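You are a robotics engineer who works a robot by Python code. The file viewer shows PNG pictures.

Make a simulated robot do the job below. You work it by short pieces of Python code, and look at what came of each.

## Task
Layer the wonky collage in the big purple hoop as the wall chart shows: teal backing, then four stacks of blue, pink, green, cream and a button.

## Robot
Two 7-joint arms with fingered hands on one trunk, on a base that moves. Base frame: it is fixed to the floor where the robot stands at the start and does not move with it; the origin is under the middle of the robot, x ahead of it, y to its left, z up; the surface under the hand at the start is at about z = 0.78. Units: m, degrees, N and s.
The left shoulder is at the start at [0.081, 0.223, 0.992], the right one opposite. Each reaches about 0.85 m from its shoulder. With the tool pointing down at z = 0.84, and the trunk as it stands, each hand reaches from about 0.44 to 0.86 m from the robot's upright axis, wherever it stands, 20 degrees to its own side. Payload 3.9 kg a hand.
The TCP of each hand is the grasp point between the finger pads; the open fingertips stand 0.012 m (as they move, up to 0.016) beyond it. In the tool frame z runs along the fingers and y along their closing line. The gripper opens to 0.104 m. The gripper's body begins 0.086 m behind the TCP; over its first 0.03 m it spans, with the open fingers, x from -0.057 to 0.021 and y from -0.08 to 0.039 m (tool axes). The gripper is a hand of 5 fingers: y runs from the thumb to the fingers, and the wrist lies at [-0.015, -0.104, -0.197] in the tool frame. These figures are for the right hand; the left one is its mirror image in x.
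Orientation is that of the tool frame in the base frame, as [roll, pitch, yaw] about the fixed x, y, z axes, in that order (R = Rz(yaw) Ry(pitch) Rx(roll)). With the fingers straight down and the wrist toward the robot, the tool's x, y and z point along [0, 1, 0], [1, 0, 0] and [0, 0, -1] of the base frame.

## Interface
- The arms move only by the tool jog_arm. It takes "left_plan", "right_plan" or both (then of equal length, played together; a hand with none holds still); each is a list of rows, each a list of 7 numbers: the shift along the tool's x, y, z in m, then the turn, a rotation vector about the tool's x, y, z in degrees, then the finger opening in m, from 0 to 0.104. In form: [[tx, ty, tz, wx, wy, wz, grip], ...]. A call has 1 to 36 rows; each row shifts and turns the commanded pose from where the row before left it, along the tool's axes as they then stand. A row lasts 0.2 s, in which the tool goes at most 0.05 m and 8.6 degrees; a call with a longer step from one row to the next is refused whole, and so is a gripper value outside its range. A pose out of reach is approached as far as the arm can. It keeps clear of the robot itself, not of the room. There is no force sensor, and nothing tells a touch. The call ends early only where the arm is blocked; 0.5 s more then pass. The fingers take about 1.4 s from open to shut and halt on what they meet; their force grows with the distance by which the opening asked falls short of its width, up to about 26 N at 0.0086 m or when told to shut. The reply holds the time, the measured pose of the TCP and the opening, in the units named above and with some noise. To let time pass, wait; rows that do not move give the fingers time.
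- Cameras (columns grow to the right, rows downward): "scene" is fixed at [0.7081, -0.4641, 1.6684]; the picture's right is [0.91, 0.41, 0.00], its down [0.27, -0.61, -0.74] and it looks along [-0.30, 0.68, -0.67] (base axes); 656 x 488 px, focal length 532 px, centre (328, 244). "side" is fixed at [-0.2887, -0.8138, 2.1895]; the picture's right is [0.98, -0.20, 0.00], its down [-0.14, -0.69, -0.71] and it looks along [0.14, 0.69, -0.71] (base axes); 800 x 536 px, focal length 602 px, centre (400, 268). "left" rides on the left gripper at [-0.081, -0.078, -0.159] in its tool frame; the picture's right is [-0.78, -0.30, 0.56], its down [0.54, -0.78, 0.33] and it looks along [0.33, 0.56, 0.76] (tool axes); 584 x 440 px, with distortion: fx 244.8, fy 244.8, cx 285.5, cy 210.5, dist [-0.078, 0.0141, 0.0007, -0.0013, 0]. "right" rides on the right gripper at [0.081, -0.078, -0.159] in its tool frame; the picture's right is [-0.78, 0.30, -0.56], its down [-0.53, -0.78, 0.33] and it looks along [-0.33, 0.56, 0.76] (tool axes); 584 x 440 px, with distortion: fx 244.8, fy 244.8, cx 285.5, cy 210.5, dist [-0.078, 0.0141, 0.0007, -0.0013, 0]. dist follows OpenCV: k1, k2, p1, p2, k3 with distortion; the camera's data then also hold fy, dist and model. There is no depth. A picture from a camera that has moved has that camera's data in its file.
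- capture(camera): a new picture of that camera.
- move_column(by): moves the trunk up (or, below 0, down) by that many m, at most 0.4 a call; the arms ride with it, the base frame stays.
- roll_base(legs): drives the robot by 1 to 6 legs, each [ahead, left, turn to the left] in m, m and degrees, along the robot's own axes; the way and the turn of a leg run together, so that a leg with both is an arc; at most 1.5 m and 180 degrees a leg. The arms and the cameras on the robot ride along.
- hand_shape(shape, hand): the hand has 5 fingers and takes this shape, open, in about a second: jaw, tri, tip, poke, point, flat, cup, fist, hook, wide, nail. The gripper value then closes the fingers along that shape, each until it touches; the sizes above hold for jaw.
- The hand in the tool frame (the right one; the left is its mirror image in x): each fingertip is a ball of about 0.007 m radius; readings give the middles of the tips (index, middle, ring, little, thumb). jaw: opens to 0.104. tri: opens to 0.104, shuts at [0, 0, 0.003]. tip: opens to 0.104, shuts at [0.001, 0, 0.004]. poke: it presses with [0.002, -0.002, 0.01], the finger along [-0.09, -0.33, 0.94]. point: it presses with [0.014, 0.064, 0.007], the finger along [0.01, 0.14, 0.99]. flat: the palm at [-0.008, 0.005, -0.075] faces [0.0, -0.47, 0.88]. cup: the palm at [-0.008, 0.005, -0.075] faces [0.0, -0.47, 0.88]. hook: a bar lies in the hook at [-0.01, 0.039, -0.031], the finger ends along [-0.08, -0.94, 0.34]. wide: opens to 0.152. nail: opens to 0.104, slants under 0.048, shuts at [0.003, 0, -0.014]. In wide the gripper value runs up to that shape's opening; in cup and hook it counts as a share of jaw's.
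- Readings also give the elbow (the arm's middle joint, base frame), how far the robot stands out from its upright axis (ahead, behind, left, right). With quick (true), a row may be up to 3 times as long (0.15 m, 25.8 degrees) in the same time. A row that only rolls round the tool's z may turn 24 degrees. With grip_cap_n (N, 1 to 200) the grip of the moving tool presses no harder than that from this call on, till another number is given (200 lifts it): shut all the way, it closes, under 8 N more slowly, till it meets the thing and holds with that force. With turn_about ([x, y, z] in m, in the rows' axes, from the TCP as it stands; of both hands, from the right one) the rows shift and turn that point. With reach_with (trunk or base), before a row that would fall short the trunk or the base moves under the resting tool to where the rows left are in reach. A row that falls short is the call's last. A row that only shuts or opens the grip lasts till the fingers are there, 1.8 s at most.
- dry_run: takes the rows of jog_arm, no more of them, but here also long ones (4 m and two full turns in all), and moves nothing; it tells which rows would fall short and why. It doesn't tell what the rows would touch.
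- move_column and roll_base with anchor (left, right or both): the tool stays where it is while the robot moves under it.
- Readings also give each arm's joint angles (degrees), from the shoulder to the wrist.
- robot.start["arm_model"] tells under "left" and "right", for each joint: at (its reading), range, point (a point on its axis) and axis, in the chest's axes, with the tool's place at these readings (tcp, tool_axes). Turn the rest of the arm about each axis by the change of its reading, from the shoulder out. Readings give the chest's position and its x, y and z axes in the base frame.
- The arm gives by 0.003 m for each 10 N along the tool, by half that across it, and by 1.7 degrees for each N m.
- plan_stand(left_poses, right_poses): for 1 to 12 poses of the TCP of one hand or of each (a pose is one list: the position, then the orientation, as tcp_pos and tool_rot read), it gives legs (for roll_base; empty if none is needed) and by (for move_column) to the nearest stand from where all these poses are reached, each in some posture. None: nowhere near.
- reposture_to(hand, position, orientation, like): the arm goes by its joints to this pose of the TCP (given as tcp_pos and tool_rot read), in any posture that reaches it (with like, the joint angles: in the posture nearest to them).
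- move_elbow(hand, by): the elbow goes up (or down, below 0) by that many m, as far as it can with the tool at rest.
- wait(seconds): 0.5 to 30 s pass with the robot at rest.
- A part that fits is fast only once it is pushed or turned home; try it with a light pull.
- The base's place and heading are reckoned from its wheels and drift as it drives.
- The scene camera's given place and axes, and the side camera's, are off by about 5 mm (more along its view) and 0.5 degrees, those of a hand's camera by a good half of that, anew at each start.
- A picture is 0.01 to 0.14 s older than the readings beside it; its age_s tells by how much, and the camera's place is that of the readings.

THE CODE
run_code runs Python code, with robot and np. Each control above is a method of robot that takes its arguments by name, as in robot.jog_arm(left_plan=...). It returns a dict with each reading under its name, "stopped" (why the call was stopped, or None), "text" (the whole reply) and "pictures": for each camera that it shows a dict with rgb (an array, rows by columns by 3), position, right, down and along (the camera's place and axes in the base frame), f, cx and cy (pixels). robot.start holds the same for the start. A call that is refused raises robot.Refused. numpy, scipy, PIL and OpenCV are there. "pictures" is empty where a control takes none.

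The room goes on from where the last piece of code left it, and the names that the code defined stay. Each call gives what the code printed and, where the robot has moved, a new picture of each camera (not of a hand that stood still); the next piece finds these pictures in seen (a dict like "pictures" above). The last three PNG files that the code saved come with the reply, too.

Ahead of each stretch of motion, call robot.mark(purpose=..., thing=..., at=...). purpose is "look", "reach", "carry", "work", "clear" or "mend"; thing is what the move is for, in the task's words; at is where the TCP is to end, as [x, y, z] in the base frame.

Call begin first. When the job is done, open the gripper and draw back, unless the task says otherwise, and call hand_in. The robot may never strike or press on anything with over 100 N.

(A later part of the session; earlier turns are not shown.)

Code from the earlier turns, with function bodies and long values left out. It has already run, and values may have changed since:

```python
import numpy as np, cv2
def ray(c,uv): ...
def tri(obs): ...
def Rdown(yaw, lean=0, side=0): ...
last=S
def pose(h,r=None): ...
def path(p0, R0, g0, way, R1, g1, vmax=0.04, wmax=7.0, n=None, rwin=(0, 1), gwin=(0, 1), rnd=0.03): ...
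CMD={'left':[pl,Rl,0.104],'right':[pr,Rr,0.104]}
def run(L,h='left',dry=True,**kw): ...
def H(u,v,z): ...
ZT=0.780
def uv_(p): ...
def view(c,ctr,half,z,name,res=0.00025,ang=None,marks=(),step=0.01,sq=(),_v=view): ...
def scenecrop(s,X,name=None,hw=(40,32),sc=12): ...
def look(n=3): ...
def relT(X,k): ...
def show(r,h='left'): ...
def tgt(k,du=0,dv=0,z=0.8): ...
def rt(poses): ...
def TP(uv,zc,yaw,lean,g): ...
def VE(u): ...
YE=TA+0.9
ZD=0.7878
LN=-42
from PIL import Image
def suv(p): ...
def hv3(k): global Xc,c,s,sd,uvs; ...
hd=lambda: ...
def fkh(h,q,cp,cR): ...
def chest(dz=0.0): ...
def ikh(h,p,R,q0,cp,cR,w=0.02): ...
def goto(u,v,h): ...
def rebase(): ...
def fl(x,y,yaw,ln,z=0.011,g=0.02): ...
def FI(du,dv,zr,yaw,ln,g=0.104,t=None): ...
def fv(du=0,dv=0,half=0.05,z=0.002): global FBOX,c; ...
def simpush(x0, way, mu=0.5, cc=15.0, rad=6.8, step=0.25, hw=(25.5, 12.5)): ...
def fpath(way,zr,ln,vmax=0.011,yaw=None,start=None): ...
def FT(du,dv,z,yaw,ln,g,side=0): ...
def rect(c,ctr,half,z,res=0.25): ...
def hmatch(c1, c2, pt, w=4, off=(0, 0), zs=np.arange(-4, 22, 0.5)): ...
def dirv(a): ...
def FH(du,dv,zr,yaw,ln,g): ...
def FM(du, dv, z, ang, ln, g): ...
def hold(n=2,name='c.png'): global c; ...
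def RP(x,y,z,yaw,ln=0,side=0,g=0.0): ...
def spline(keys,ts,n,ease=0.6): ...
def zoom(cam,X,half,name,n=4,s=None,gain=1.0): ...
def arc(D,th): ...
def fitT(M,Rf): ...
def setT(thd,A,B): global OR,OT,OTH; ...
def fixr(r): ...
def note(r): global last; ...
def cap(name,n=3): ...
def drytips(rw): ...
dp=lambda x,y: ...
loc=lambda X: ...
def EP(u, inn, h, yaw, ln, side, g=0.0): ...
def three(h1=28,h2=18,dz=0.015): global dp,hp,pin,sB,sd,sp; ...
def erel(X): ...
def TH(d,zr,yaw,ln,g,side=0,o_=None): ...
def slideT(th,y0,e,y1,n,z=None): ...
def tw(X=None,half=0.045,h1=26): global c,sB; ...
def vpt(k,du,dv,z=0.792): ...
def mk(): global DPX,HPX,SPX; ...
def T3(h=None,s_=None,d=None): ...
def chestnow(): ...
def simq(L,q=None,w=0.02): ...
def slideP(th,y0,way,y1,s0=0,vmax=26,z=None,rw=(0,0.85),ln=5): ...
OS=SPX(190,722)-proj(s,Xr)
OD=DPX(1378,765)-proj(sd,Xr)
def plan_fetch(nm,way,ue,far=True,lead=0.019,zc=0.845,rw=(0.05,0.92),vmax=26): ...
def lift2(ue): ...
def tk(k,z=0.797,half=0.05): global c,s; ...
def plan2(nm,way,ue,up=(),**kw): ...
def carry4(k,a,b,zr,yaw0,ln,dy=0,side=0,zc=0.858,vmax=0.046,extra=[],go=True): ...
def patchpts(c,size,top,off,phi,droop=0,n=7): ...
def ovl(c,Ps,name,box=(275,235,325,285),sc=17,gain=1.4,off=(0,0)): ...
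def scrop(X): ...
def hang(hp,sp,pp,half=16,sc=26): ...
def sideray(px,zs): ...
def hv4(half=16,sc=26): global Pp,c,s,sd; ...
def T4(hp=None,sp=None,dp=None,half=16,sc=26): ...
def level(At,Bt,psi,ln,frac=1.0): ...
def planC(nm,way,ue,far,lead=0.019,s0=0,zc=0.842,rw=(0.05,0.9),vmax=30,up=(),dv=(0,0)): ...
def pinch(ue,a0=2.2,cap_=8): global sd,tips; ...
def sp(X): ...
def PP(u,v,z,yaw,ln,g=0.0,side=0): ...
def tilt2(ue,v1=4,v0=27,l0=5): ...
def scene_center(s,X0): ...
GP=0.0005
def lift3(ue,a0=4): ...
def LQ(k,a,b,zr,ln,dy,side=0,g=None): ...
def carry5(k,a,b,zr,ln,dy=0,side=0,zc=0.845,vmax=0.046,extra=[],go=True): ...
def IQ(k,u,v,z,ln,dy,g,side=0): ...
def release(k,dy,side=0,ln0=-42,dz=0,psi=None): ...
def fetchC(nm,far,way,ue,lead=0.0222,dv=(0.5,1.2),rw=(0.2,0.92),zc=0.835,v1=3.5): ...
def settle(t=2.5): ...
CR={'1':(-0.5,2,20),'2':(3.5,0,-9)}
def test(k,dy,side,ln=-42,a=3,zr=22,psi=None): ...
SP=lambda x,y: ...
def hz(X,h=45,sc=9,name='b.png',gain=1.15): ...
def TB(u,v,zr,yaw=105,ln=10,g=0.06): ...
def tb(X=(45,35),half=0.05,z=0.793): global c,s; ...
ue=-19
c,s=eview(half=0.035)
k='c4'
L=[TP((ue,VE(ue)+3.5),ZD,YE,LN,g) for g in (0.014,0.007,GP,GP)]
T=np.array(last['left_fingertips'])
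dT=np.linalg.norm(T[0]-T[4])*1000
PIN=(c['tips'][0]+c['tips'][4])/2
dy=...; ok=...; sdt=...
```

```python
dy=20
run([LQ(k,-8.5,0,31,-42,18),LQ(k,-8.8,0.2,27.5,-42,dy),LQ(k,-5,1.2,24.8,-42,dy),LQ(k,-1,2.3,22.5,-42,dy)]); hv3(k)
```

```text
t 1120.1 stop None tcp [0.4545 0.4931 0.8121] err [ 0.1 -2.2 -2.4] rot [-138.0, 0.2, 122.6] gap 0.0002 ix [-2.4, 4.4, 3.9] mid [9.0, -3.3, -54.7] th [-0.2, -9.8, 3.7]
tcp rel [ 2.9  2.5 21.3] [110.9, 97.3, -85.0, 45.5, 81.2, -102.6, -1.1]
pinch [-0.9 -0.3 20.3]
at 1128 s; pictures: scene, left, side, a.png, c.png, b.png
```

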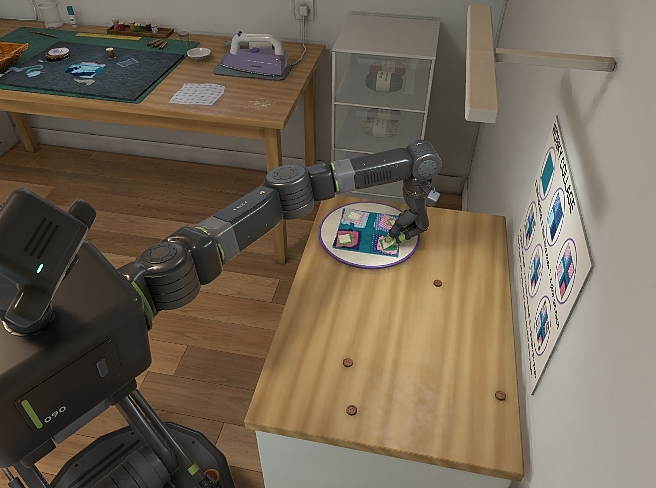

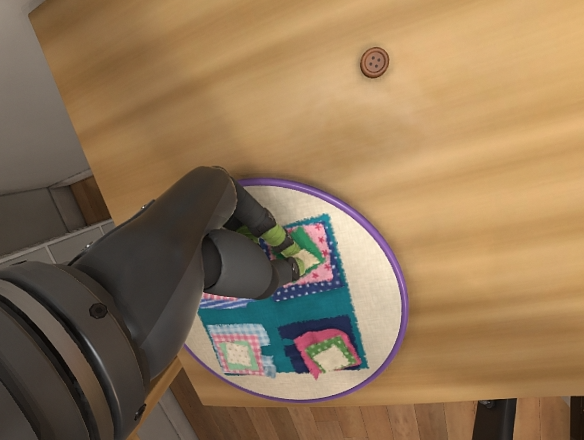

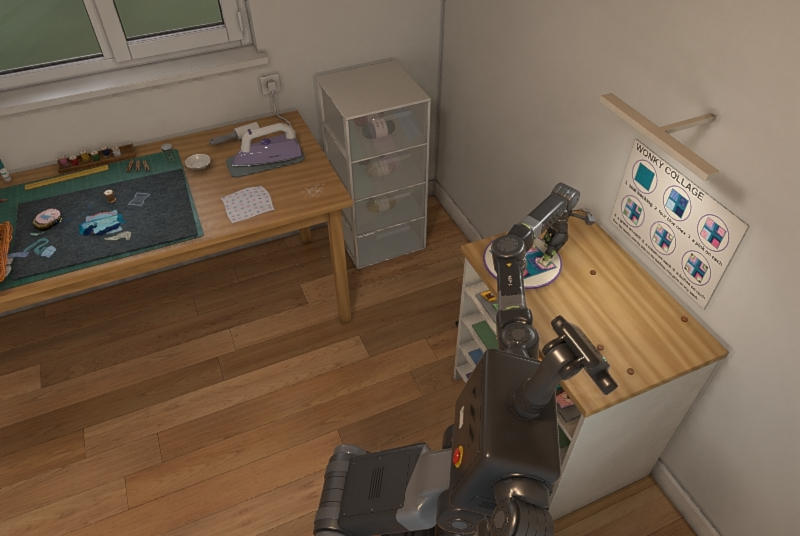

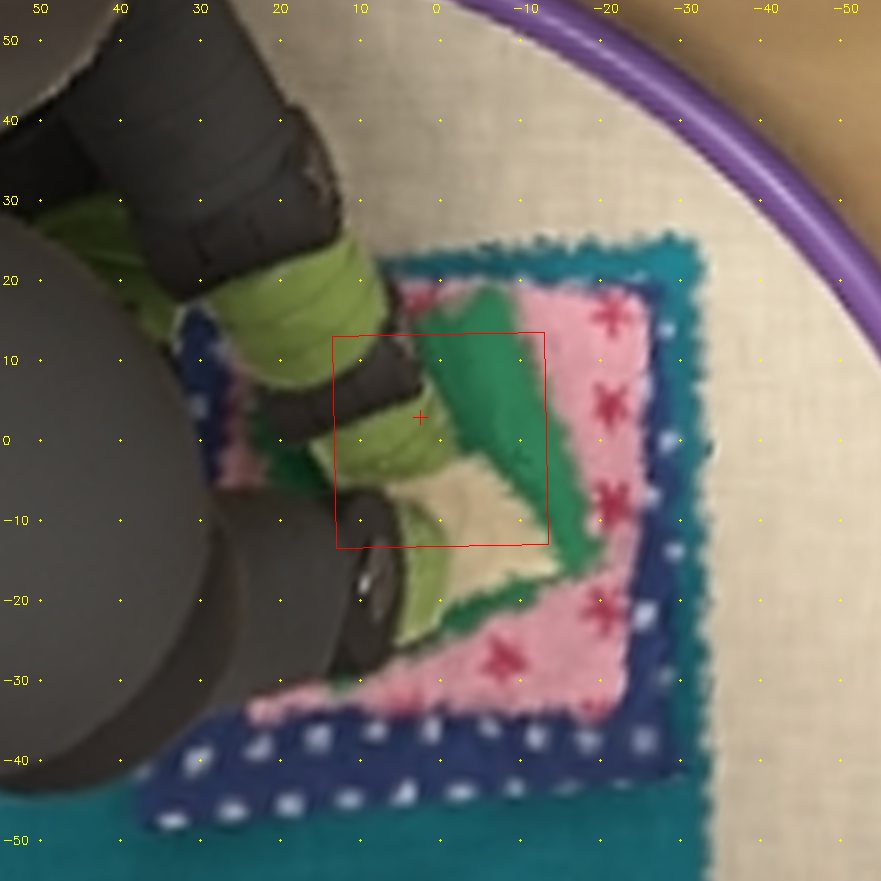

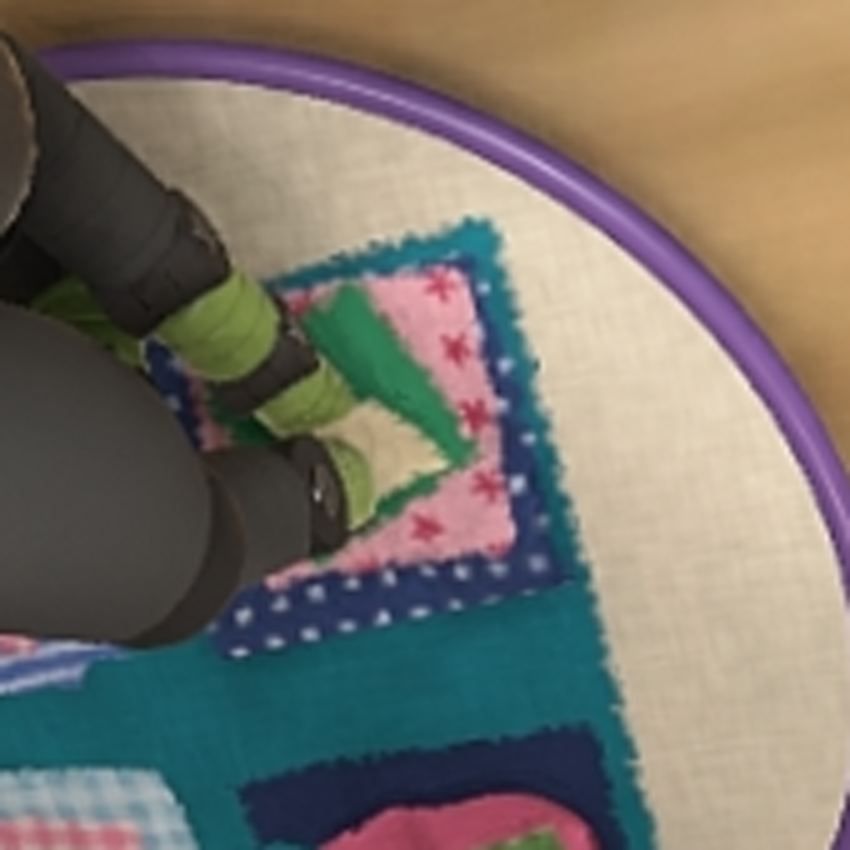

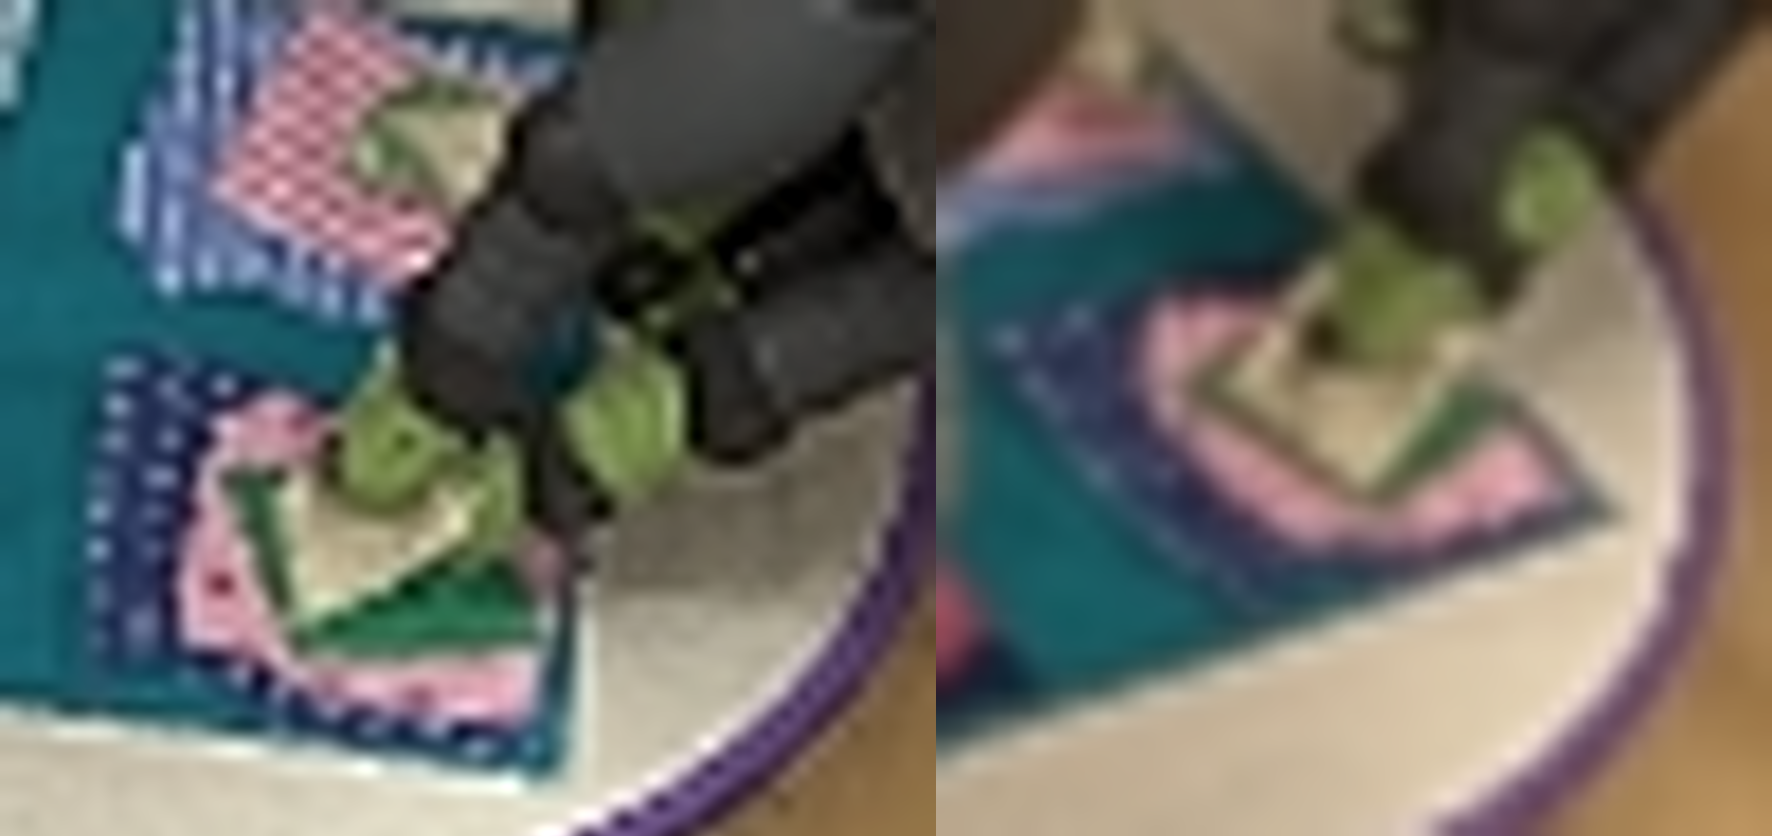

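```python
L=release(k,dy,side=0,dz=0.3,psi=20); print(rt(L))
robot.mark(purpose='clear',thing='cream patch on the fourth stack',at=[float(x) for x in L[-1][0]])
run(L); tk(k,z=0.797,half=0.04)
```

```text
OK
t 1134.0 stop None tcp [0.4623 0.4947 0.8306] err [-0.6 -3.8 -3. ] rot [-177.0, -0.1, 122.7] gap 0.0179 ix [0.6, 17.3, 4.4] mid [9.3, -4.5, -48.1] th [0.2, -18.3, 2.4]
tcp rel [11.1  3.  39.6]
tip 4 [-6.1 -3.4 31.2]
tip 0 [26.8  9.7 27.3]
at 1134 s; pictures: scene, left, side, a.png, b.png
```

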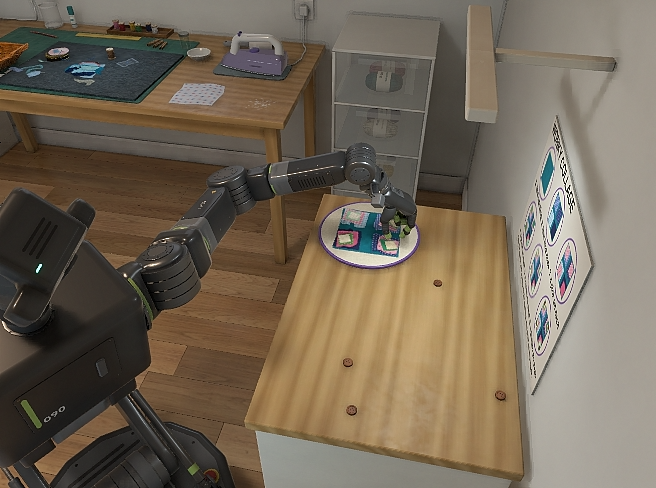

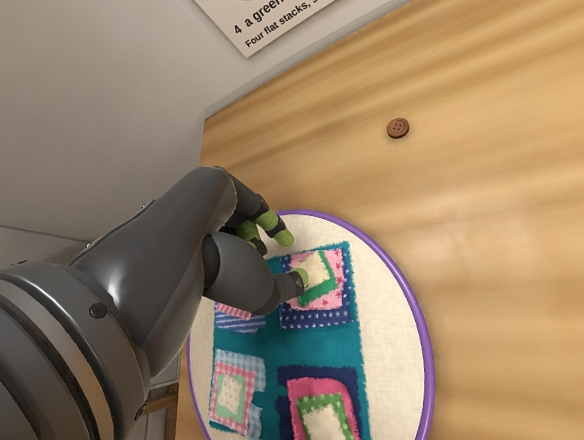

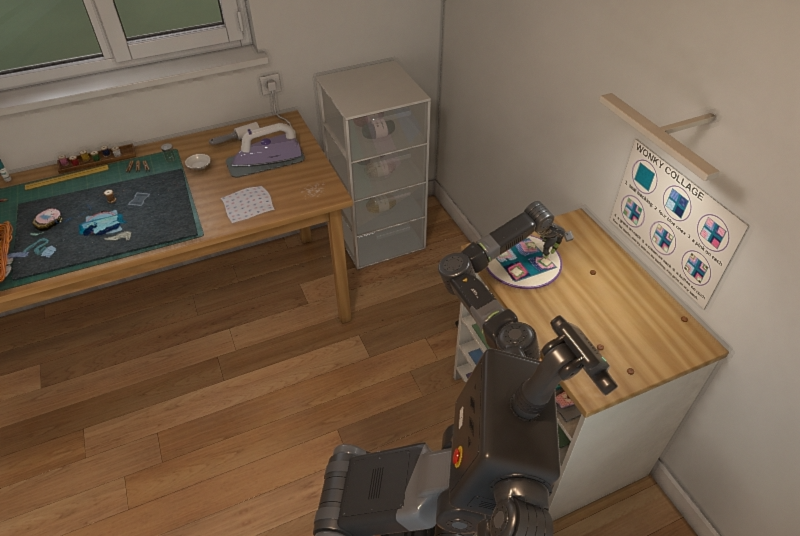

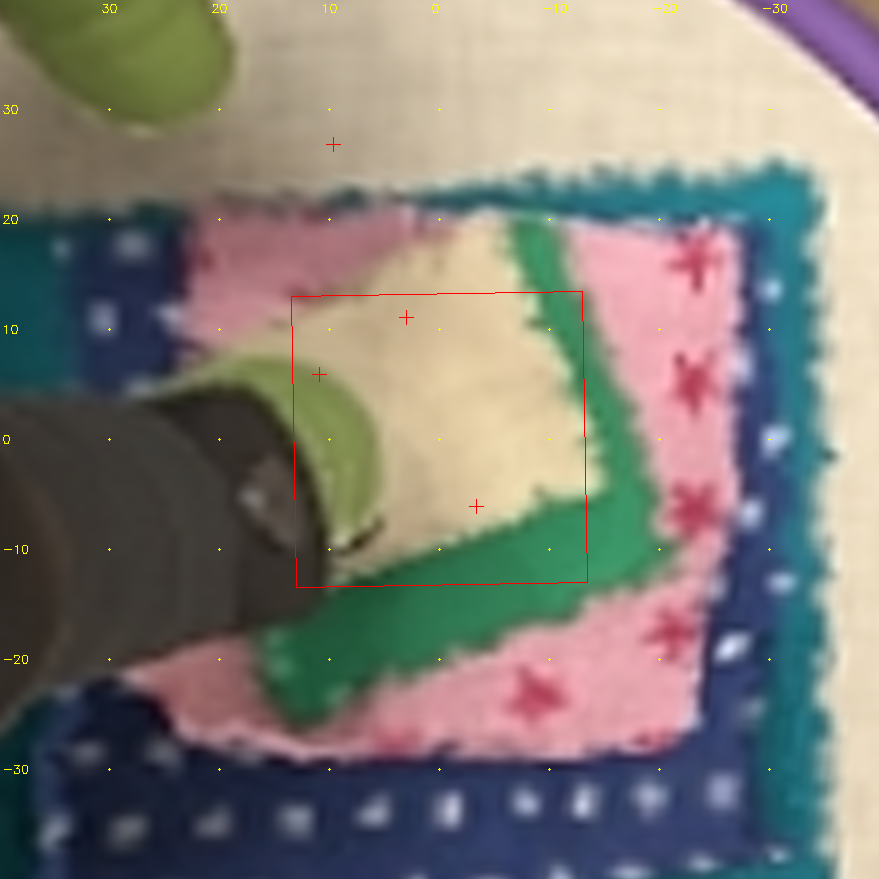

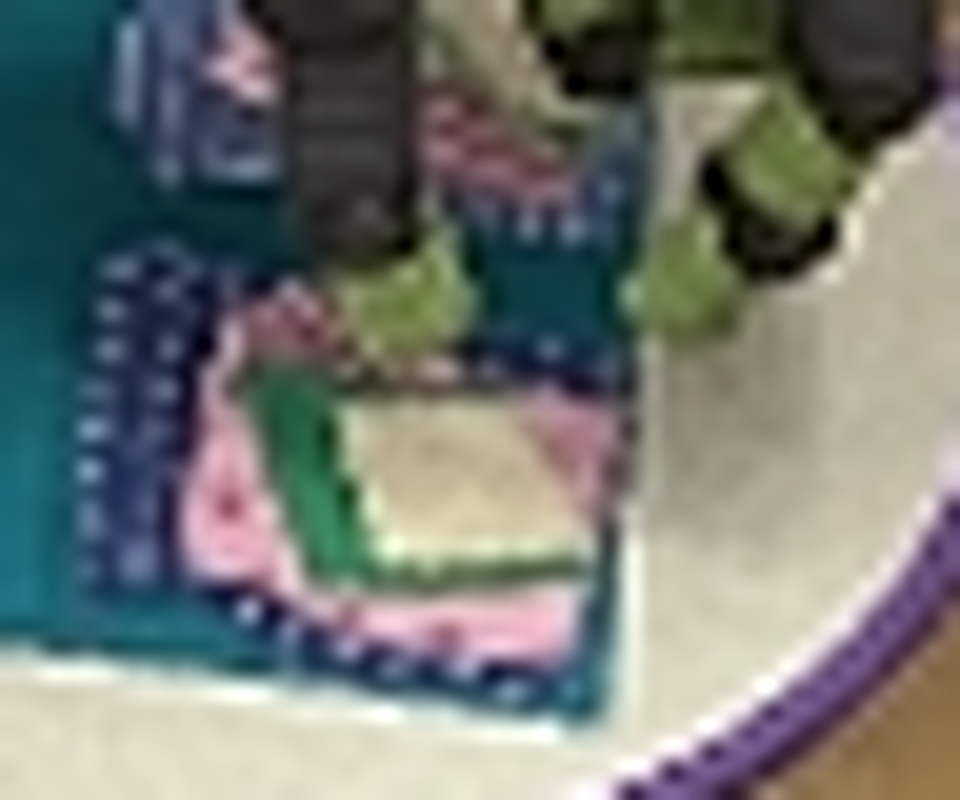

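```python
CR['4']=(3.2,2.5,20)
s=cap('scene',8); sd=cap('side',8); c=look(6)
def hit(cam,px,z): r=ray(cam,np.array(px,float)); return cam['position']+r*(z-cam['position'][2])/r[2]
for px in ((505,216),(524,474)): print('far edge',uv_(hit(s,np.array(px)-OS,ZT)))
for px in ((438,283),(348,362.5),(351.5,410),(500.5,395.5)): print('button',uv_(hit(s,np.array(px)-OS,ZT+0.003)))
for px in ((593,272),(600.5,348),(630.5,371),(684.5,319)): print('button side',uv_(hit(sd,np.array(px)-OD,ZT+0.003)))
for px in ((583,208),(729,353)): print('far edge side',uv_(hit(sd,np.array(px)-OD,ZT)))
for a,b in (((533,394),(706,308)),((556,116),(634,139)),((593,265),(749,224))):
    X,e=tri([(s,np.array(a,float)-OS),(sd,np.array(b,float)-OD)]); print('chart',uv_(X),round(X[2],3),e)
X,e=tri([(s,np.array((611,64),float)-OS),(sd,np.array((713,117),float)-OD)]); print('rod',uv_(X),round(X[2],3),e)
X=hit(c,(398,128),ZT+0.003); print(uv_(X)); view(c,X,0.025,ZT+0.003,'a.png',res=0.025/400)
```

```text
far edge [344.  148.8]
far edge [ 354. -560.]
button [ 184.7 -142.3]
button [  22.3 -403.6]
button [  48.1 -506. ]
button [ 318.2 -415.3]
button side [ 185.4 -138.6]
button side [  19.7 -406.8]
button side [  48.6 -507.2]
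button side [ 322.  -415.3]
far edge side [351.3 153.6]
far edge side [ 354.1 -566. ]
chart [ 363.1 -435.7] 0.836 [array([ 0.2, -0.4]), array([0.1, 0.2])]
chart [364.6  32.5] 1.14 [array([ 1. , -1.4]), array([-0.3,  1. ])]
chart [ 365.5 -429.7] 1.155 [array([ 1.6, -2.7]), array([-0.2,  1.6])]
rod [ 361.2 -205.4] 1.349 [array([ 1.9, -2.4]), array([-0.7,  1.4])]
[ 183.7 -138.5]
at 1134 s; pictures: a.png
```

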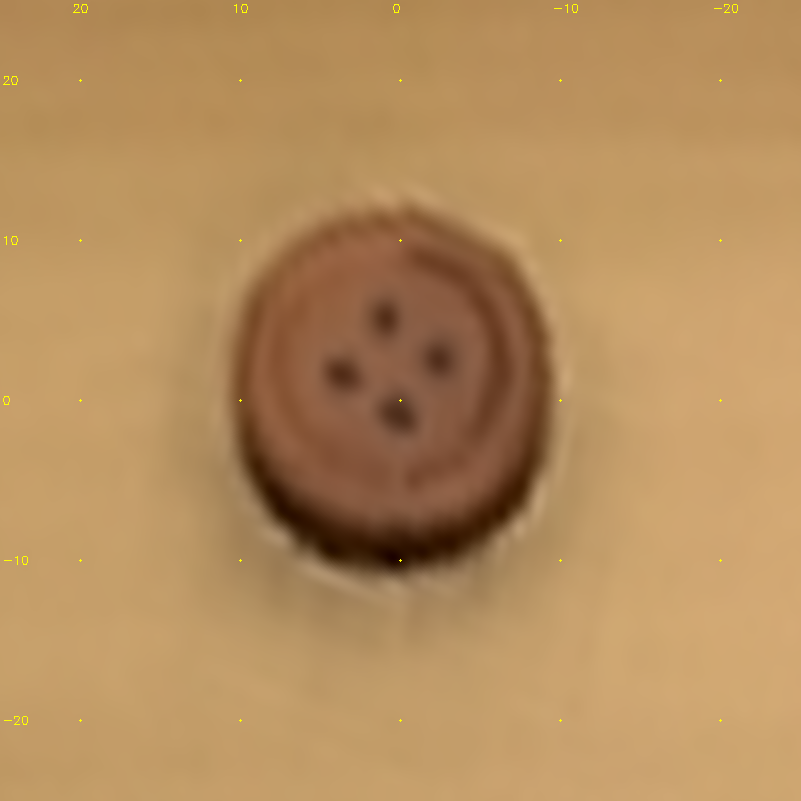

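```python
NB={'1':(184.9,-138.2),'2':(320,-415),'3':(20,-404),'4':(47,-505)}
Xb=np.array(H(NB['1'][0]/1000,NB['1'][1]/1000,ZT+0.0045))
robot.mark(purpose='reach',thing='button for the fourth stack',at=[float(Xb[0]),float(Xb[1]),ZT+0.004])
r=note(robot.hand_shape(shape='nail',hand='left')); show(r,'left'); print(np.array(last['left_fingertips'])*1000)
p0,R0,_=CMD['left']; CMD['left'][2]=0.104; YN=110; R1=Rdown(YN,0)
e=np.r_[Xb[:2],ZT+0.028]
L=path(p0,R0,0.104,[np.r_[(p0[:2]+2*e[:2])/3,0.832],e],R1,0.030,vmax=0.035,gwin=(0,0.8))
print(len(L),rt(L)); run(L,grip_cap_n=5); print(np.array(last['left_fingertips'])*1000)
```

```text
t 1134.9 stop None tcp [0.4626 0.4948 0.8303] err [-0.3 -3.7 -3.3] rot [-177.1, 0.0, 122.7] gap 0.0929 ix [-0.1, 56.5, 2.6] mid [9.3, -4.5, -48.1] th [0.2, -57.1, 1.9]
[[ -0.1  56.5   2.6]
 [  9.3  -4.5 -48.1]
 [ 25.3  -6.2 -56.1]
 [ 37.3  -8.3 -62. ]
 [  0.2 -57.1   1.9]]
6 OK
t 1137.6 stop None tcp [0.5973 0.4246 0.8058] err [ 1.9 -1.7 -2.2] rot [-179.8, 0.1, 110.2] gap 0.033 ix [-3.0, 20.5, -15.2] mid [9.3, -4.5, -48.1] th [-0.4, -27.3, -15.3]
[[ -3.   20.5 -15.2]
 [  9.3  -4.5 -48.1]
 [ 25.1  -7.4 -57.1]
 [ 35.7  -7.8 -62.5]
 [ -0.4 -27.3 -15.3]]
at 1138 s; pictures: scene, left, side
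```

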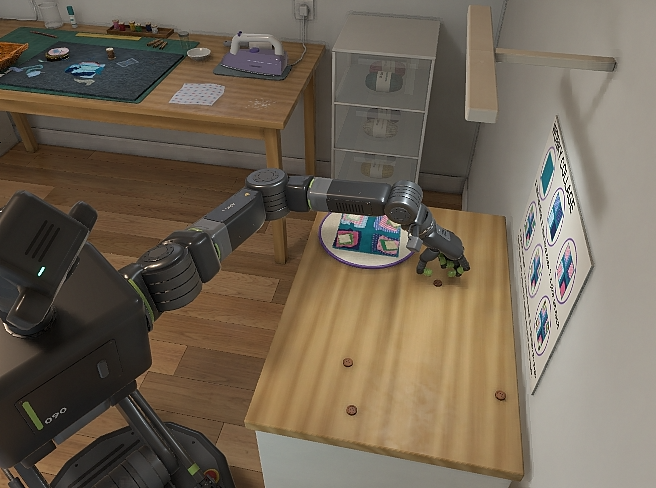

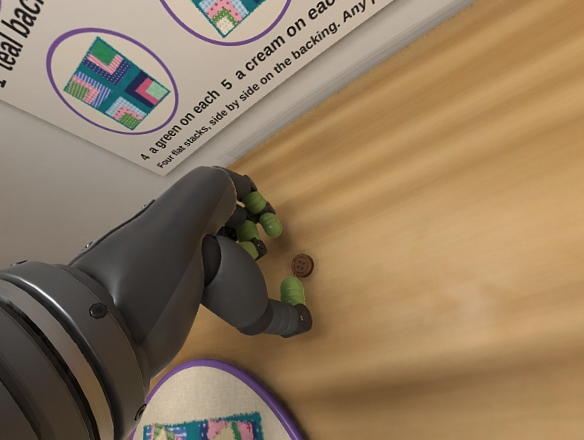

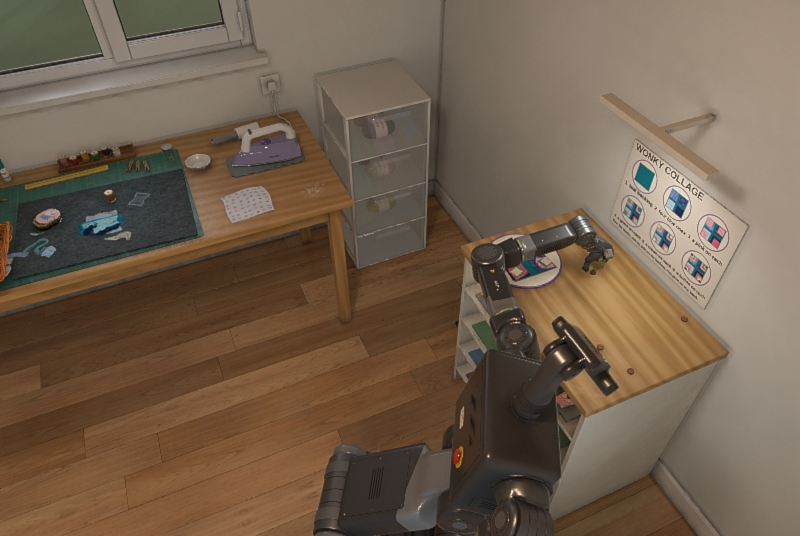

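```python
def bv(X,z=ZT+0.0045,half=0.04,hw=(30,26),sc=16):
    global c,s
    c=look(5); s=cap('scene',6); tp=[c['tcp']+c['R']@c['tips'][i] for i in (0,4)]; m=(tp[0]+tp[1])/2
    view(c,X,half,z,'a.png',res=half/440,marks=tp+[m]); scenecrop(s,np.r_[X[:2],z+0.015],'b.png',hw=hw,sc=sc)
    o_=uv_(X); print('ctr',o_,'index',uv_(tp[0])-o_,round((tp[0][2]-ZT)*1000,1),'thumb',uv_(tp[1])-o_,round((tp[1][2]-ZT)*1000,1),'mid',uv_(m)-o_,'cam',uv_(c['position'])-o_,round((c['position'][2]-ZT)*1000))
bv(Xb,hw=(36,30),sc=14)
Image.fromarray(cv2.resize(np.clip(c['rgb'][170:350,210:350]*1.4,0,255).astype(np.uint8),None,fx=5,fy=5,interpolation=cv2.INTER_LANCZOS4)).save('c.png')
print(c['tips']*1000)
```

```text
ctr [ 184.9 -138.2] index [21.8 -2.7] 41.1 thumb [-25.9  -7.1] 41.4 mid [-2.1 -4.9] cam [-63.  -93.4] 185
[[ -3.   20.5 -15.2]
 [  9.3  -4.5 -48.1]
 [ 25.1  -7.4 -57.1]
 [ 35.7  -7.8 -62.5]
 [ -0.4 -27.3 -15.3]]
at 1138 s; pictures: a.png, b.png, c.png
```

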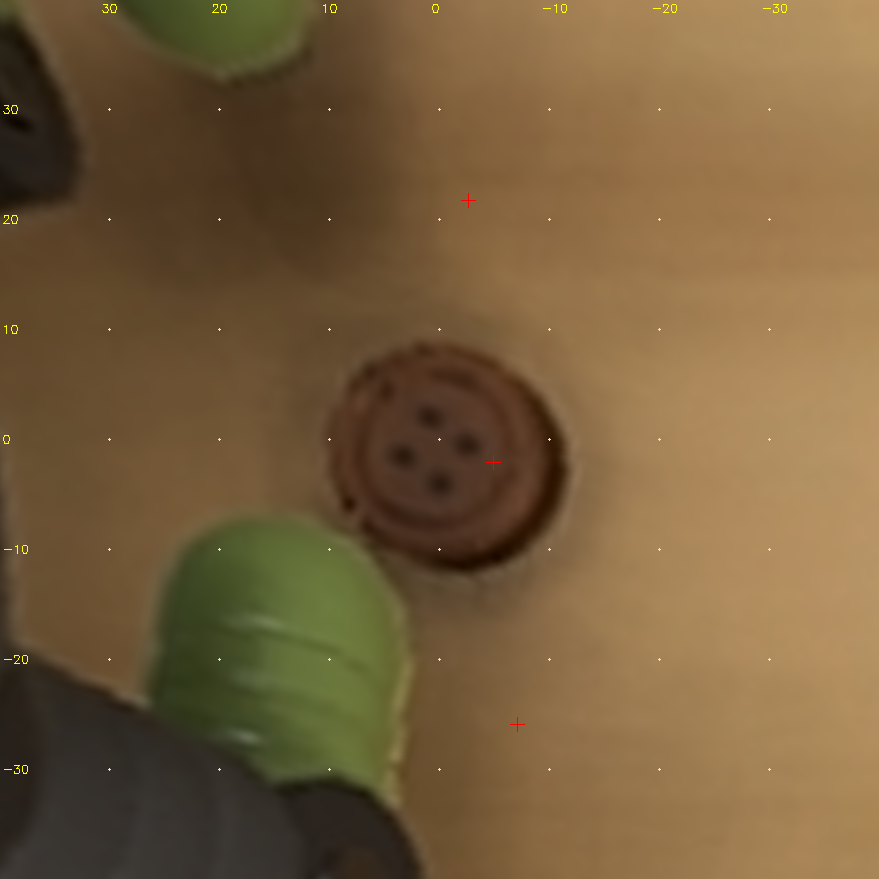

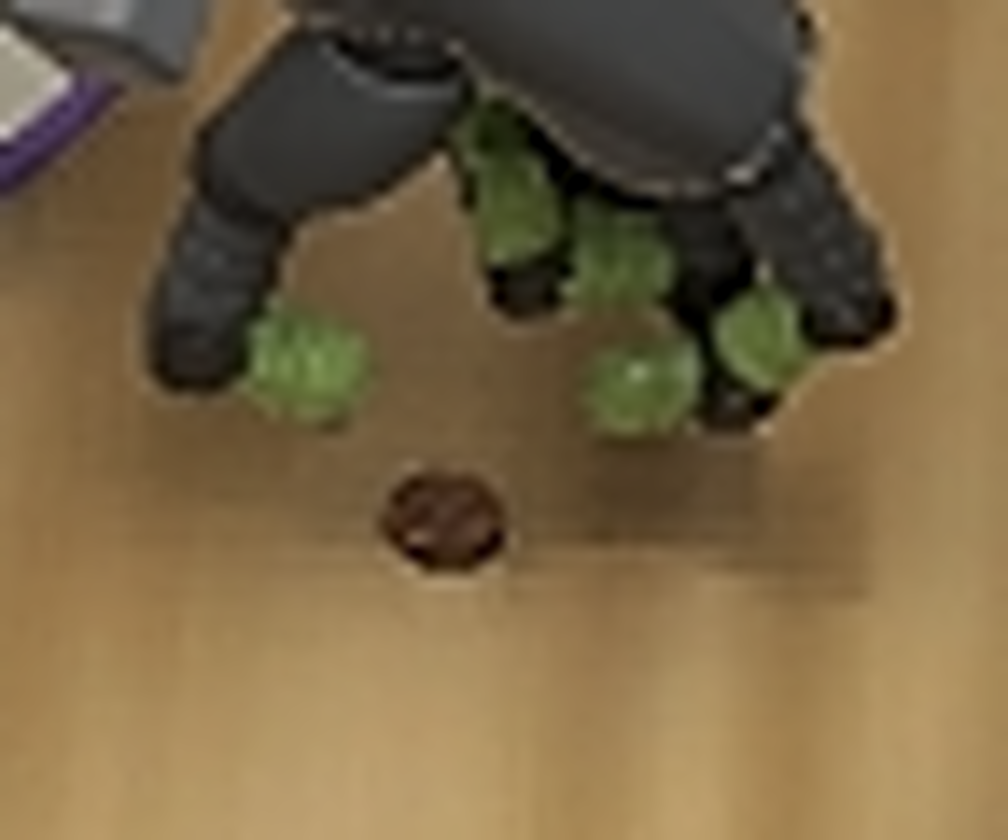

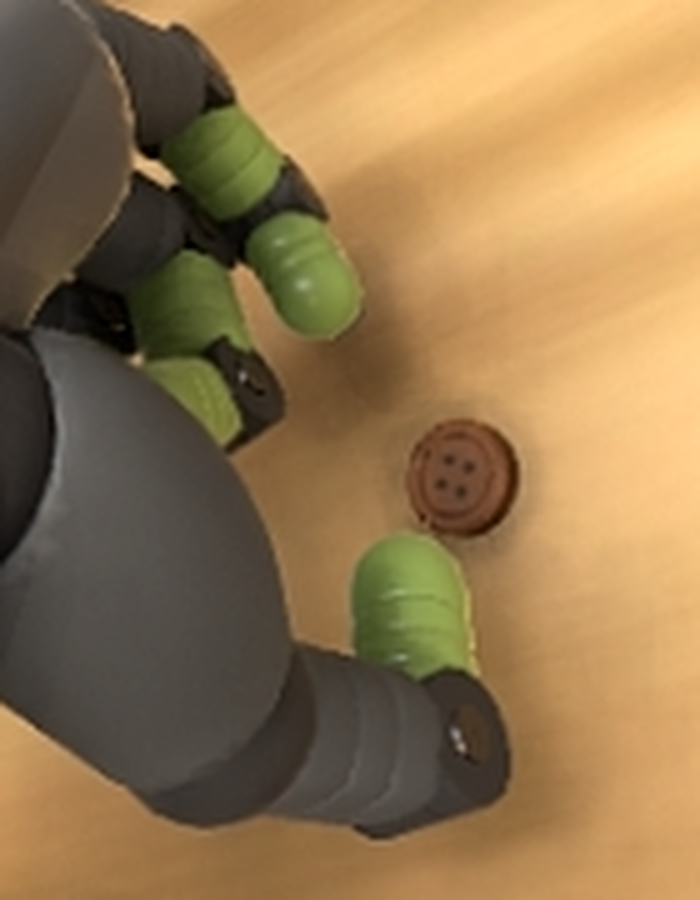

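```python
NM=np.array([-0.0017,-0.0030,-0.0152])
def NP(uv,z,yaw,g,side=0,ln=0,nm=None):
    R=Rdown(yaw,ln,side); return np.array(H(uv[0]/1000,uv[1]/1000,z))-R@(NM if nm is None else nm),R,g
bt=np.array([183.9,-137.9]); ce=np.array([-1.2,2.0])
run([NP(bt+ce,ZT+z/1000,YN,0.030) for z in (33,22,14)]); bv(np.array(H(*bt/1000,ZT+0.0045)),hw=(26,20),sc=19)
print(c['tips']*1000)
```

```text
t 1138.7 stop None tcp [0.596  0.427  0.7763] err [ 1.  -3.7 -2.5] rot [-179.8, 0.1, 110.2] gap 0.0297 ix [-1.9, 23.0, -13.8] mid [8.5, -3.8, -47.6] th [-2.2, -23.2, -14.5]
ctr [ 183.9 -137.9] index [25.2  2.4] 9.4 thumb [-20.4  -4.7] 10.2 mid [ 2.4 -1.1] cam [-61.7 -89.8] 155
[[ -1.9  23.  -13.8]
 [  8.5  -3.8 -47.6]
 [ 25.   -7.3 -54.6]
 [ 34.7  -8.  -61.9]
 [ -2.2 -23.2 -14.5]]
at 1139 s; pictures: scene, left, side, a.png, b.png
```

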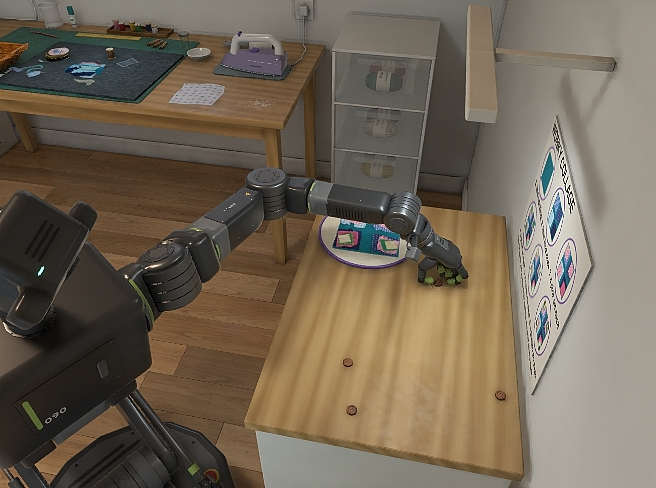

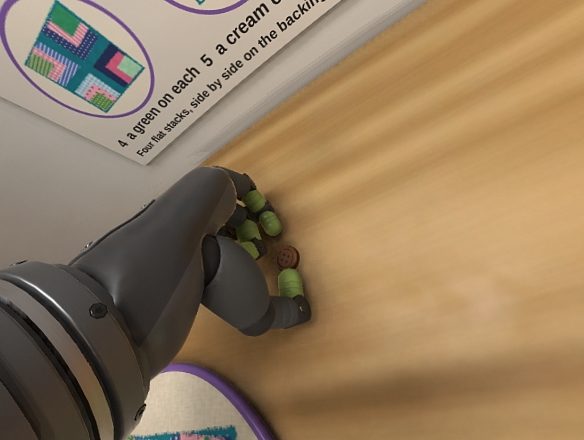

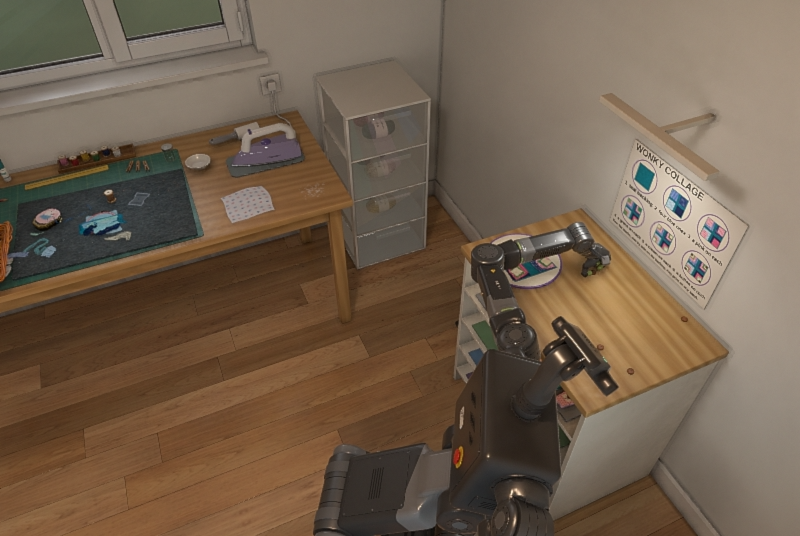

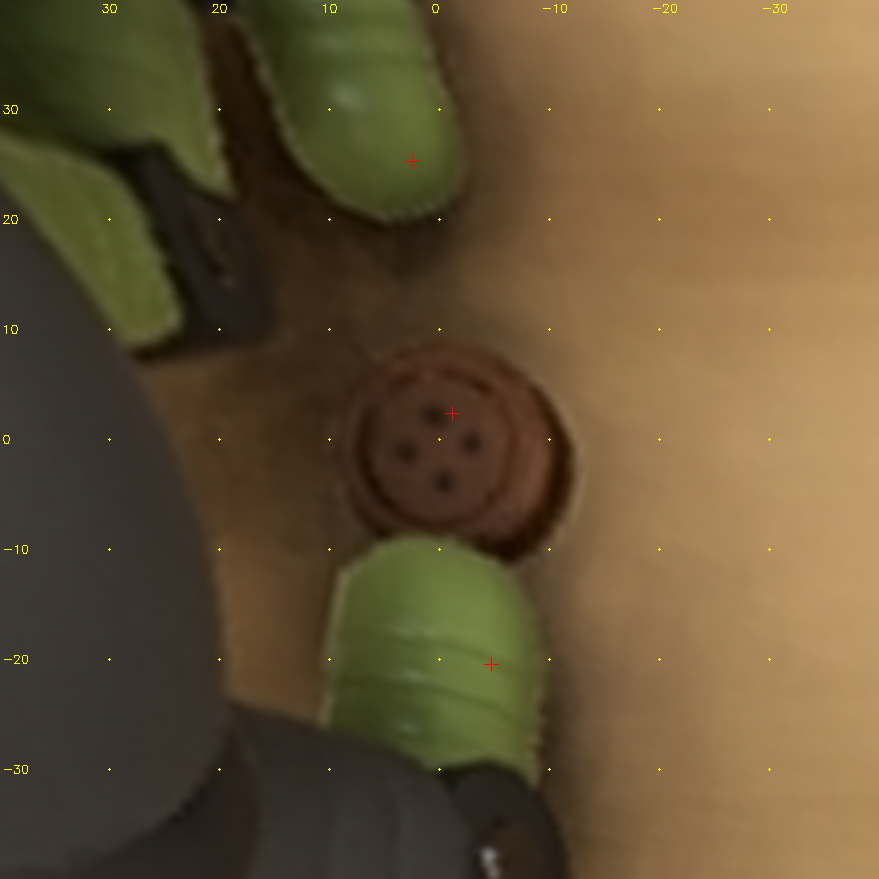

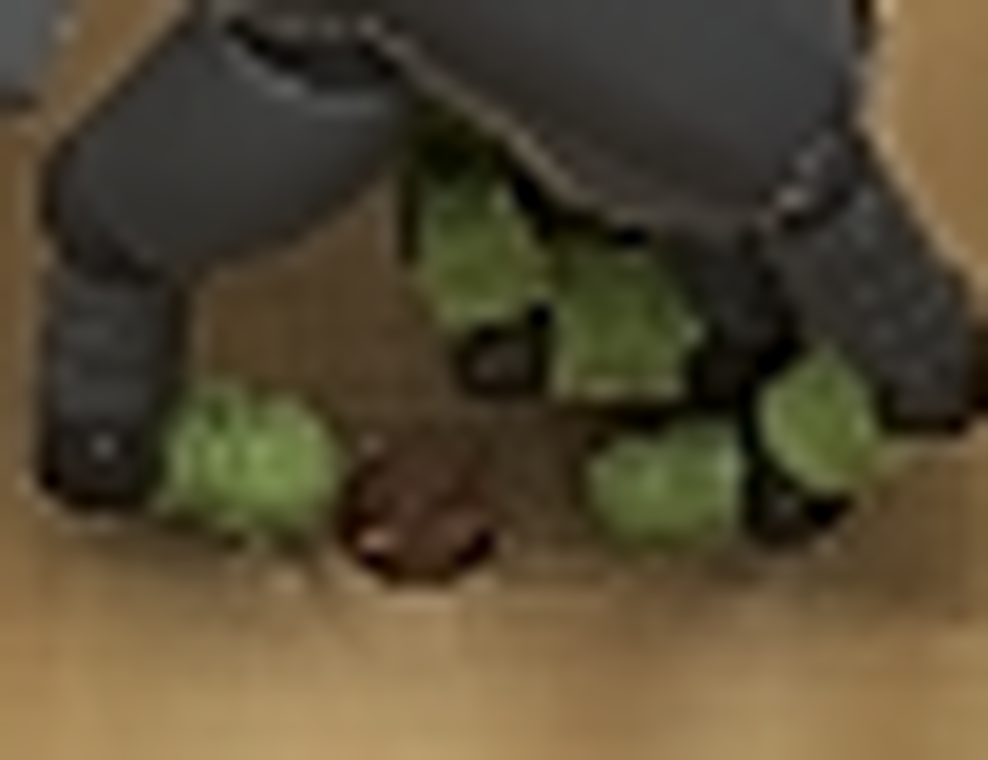

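```python
b2=bt+ce+[-2.8,0.8]
L=[NP(b2,ZT+0.0138,YN,0.030),NP(b2,ZT+0.0098,YN,0.030),NP(b2,ZT+0.0098,YN,0.0)]
run(L,grip_cap_n=5); print(np.array(last['left_fingertips'])[[0,4]]*1000); bv(np.array(H(*bt/1000,ZT+0.0045)),hw=(26,20),sc=19)
```

```text
t 1140.3 stop None tcp [0.5941 0.4272 0.7733] err [ 2.  -3.7 -1.3] rot [-180.0, 0.1, 110.1] gap 0.0159 ix [-3.1, 14.3, -13.8] mid [8.5, -3.8, -47.6] th [-3.4, -16.6, -15.3]
[[ -3.1  14.3 -13.8]
 [ -3.4 -16.6 -15.3]]
ctr [ 183.9 -137.9] index [14.7  0.5] 7.1 thumb [-15.8  -4.3] 8.6 mid [-0.5 -1.9] cam [-64.5 -89.1] 152
at 1140 s; pictures: scene, left, side, a.png, b.png
```

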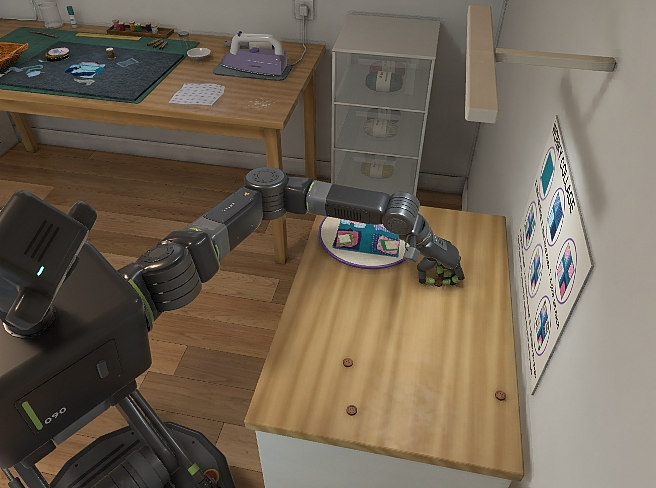

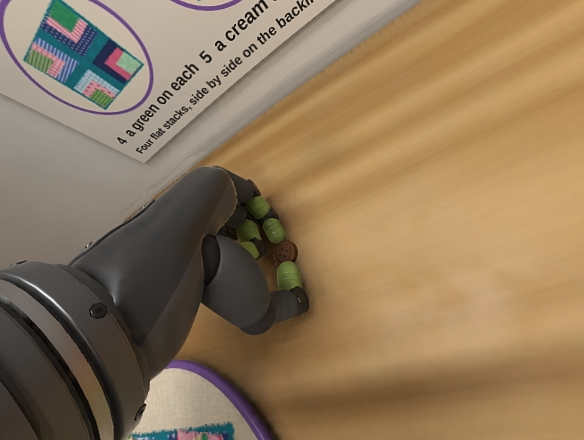

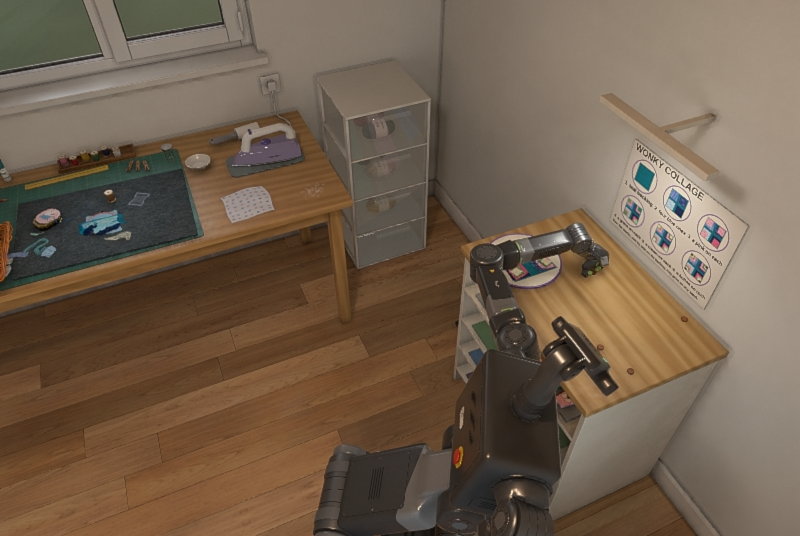

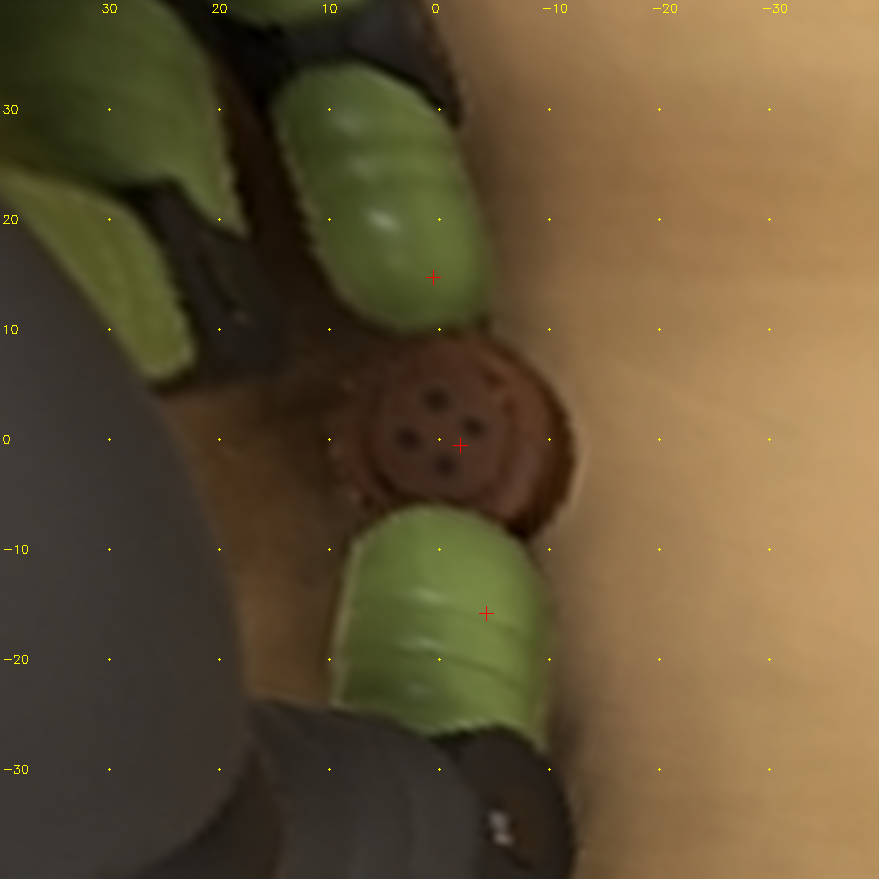

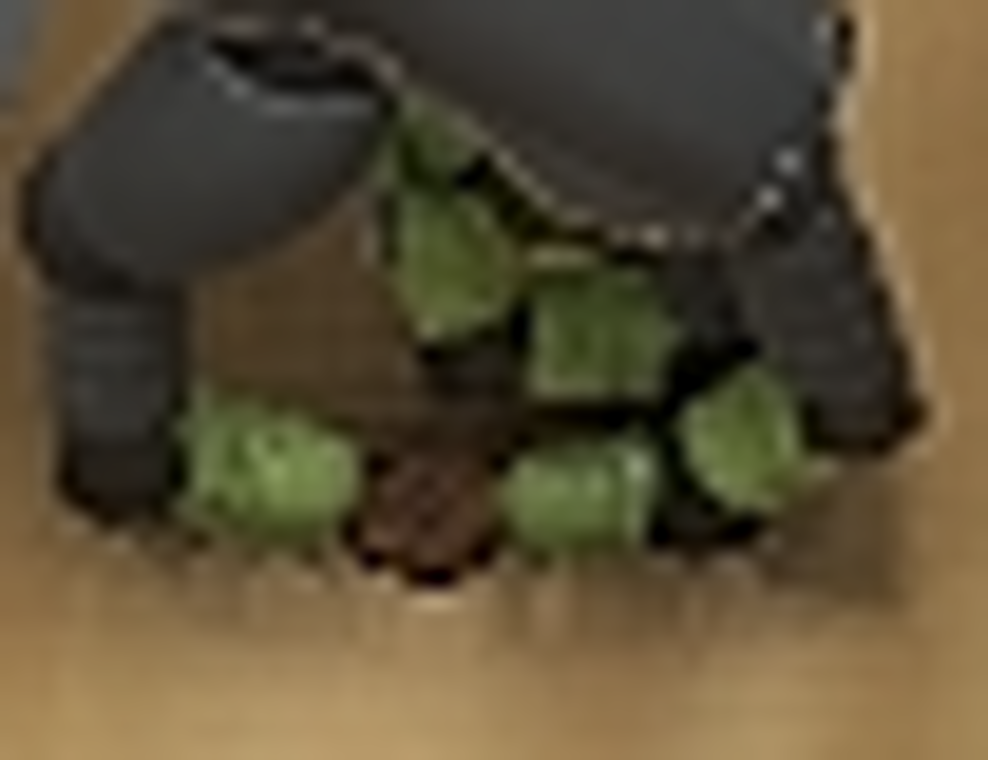

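```python
robot.mark(purpose='carry',thing='button for the fourth stack',at=[float(x) for x in tgt('c4',0.002,0.002,0.79)])
run([NP(b2,ZT+0.0098+dz/1000,YN,0.0) for dz in (6,14,22,30)]); print(np.array(last['left_fingertips'])[[0,4]]*1000)
p,R=pose('left'); Xm=p+R@np.mean(np.array(last['left_fingertips'])[[0,4]],0)
bv(Xm,z=Xm[2]-0.003,hw=(26,20),sc=19)
```

```text
t 1141.6 stop None tcp [0.5936 0.4286 0.8025] err [ 1.5 -2.3 -2.1] rot [-179.8, 0.1, 110.3] gap 0.0139 ix [-3.1, 14.3, -13.8] mid [9.6, -2.7, -57.4] th [-3.0, -16.6, -14.1]
[[ -3.1  14.3 -13.8]
 [ -3.  -16.6 -14.1]]
ctr [ 182.9 -138.7] index [15.1  2. ] 35.7 thumb [-15.4  -2.4] 36.1 mid [-0.1 -0.2] cam [-63.4 -87.8] 181
at 1142 s; pictures: scene, left, side, a.png, b.png
```

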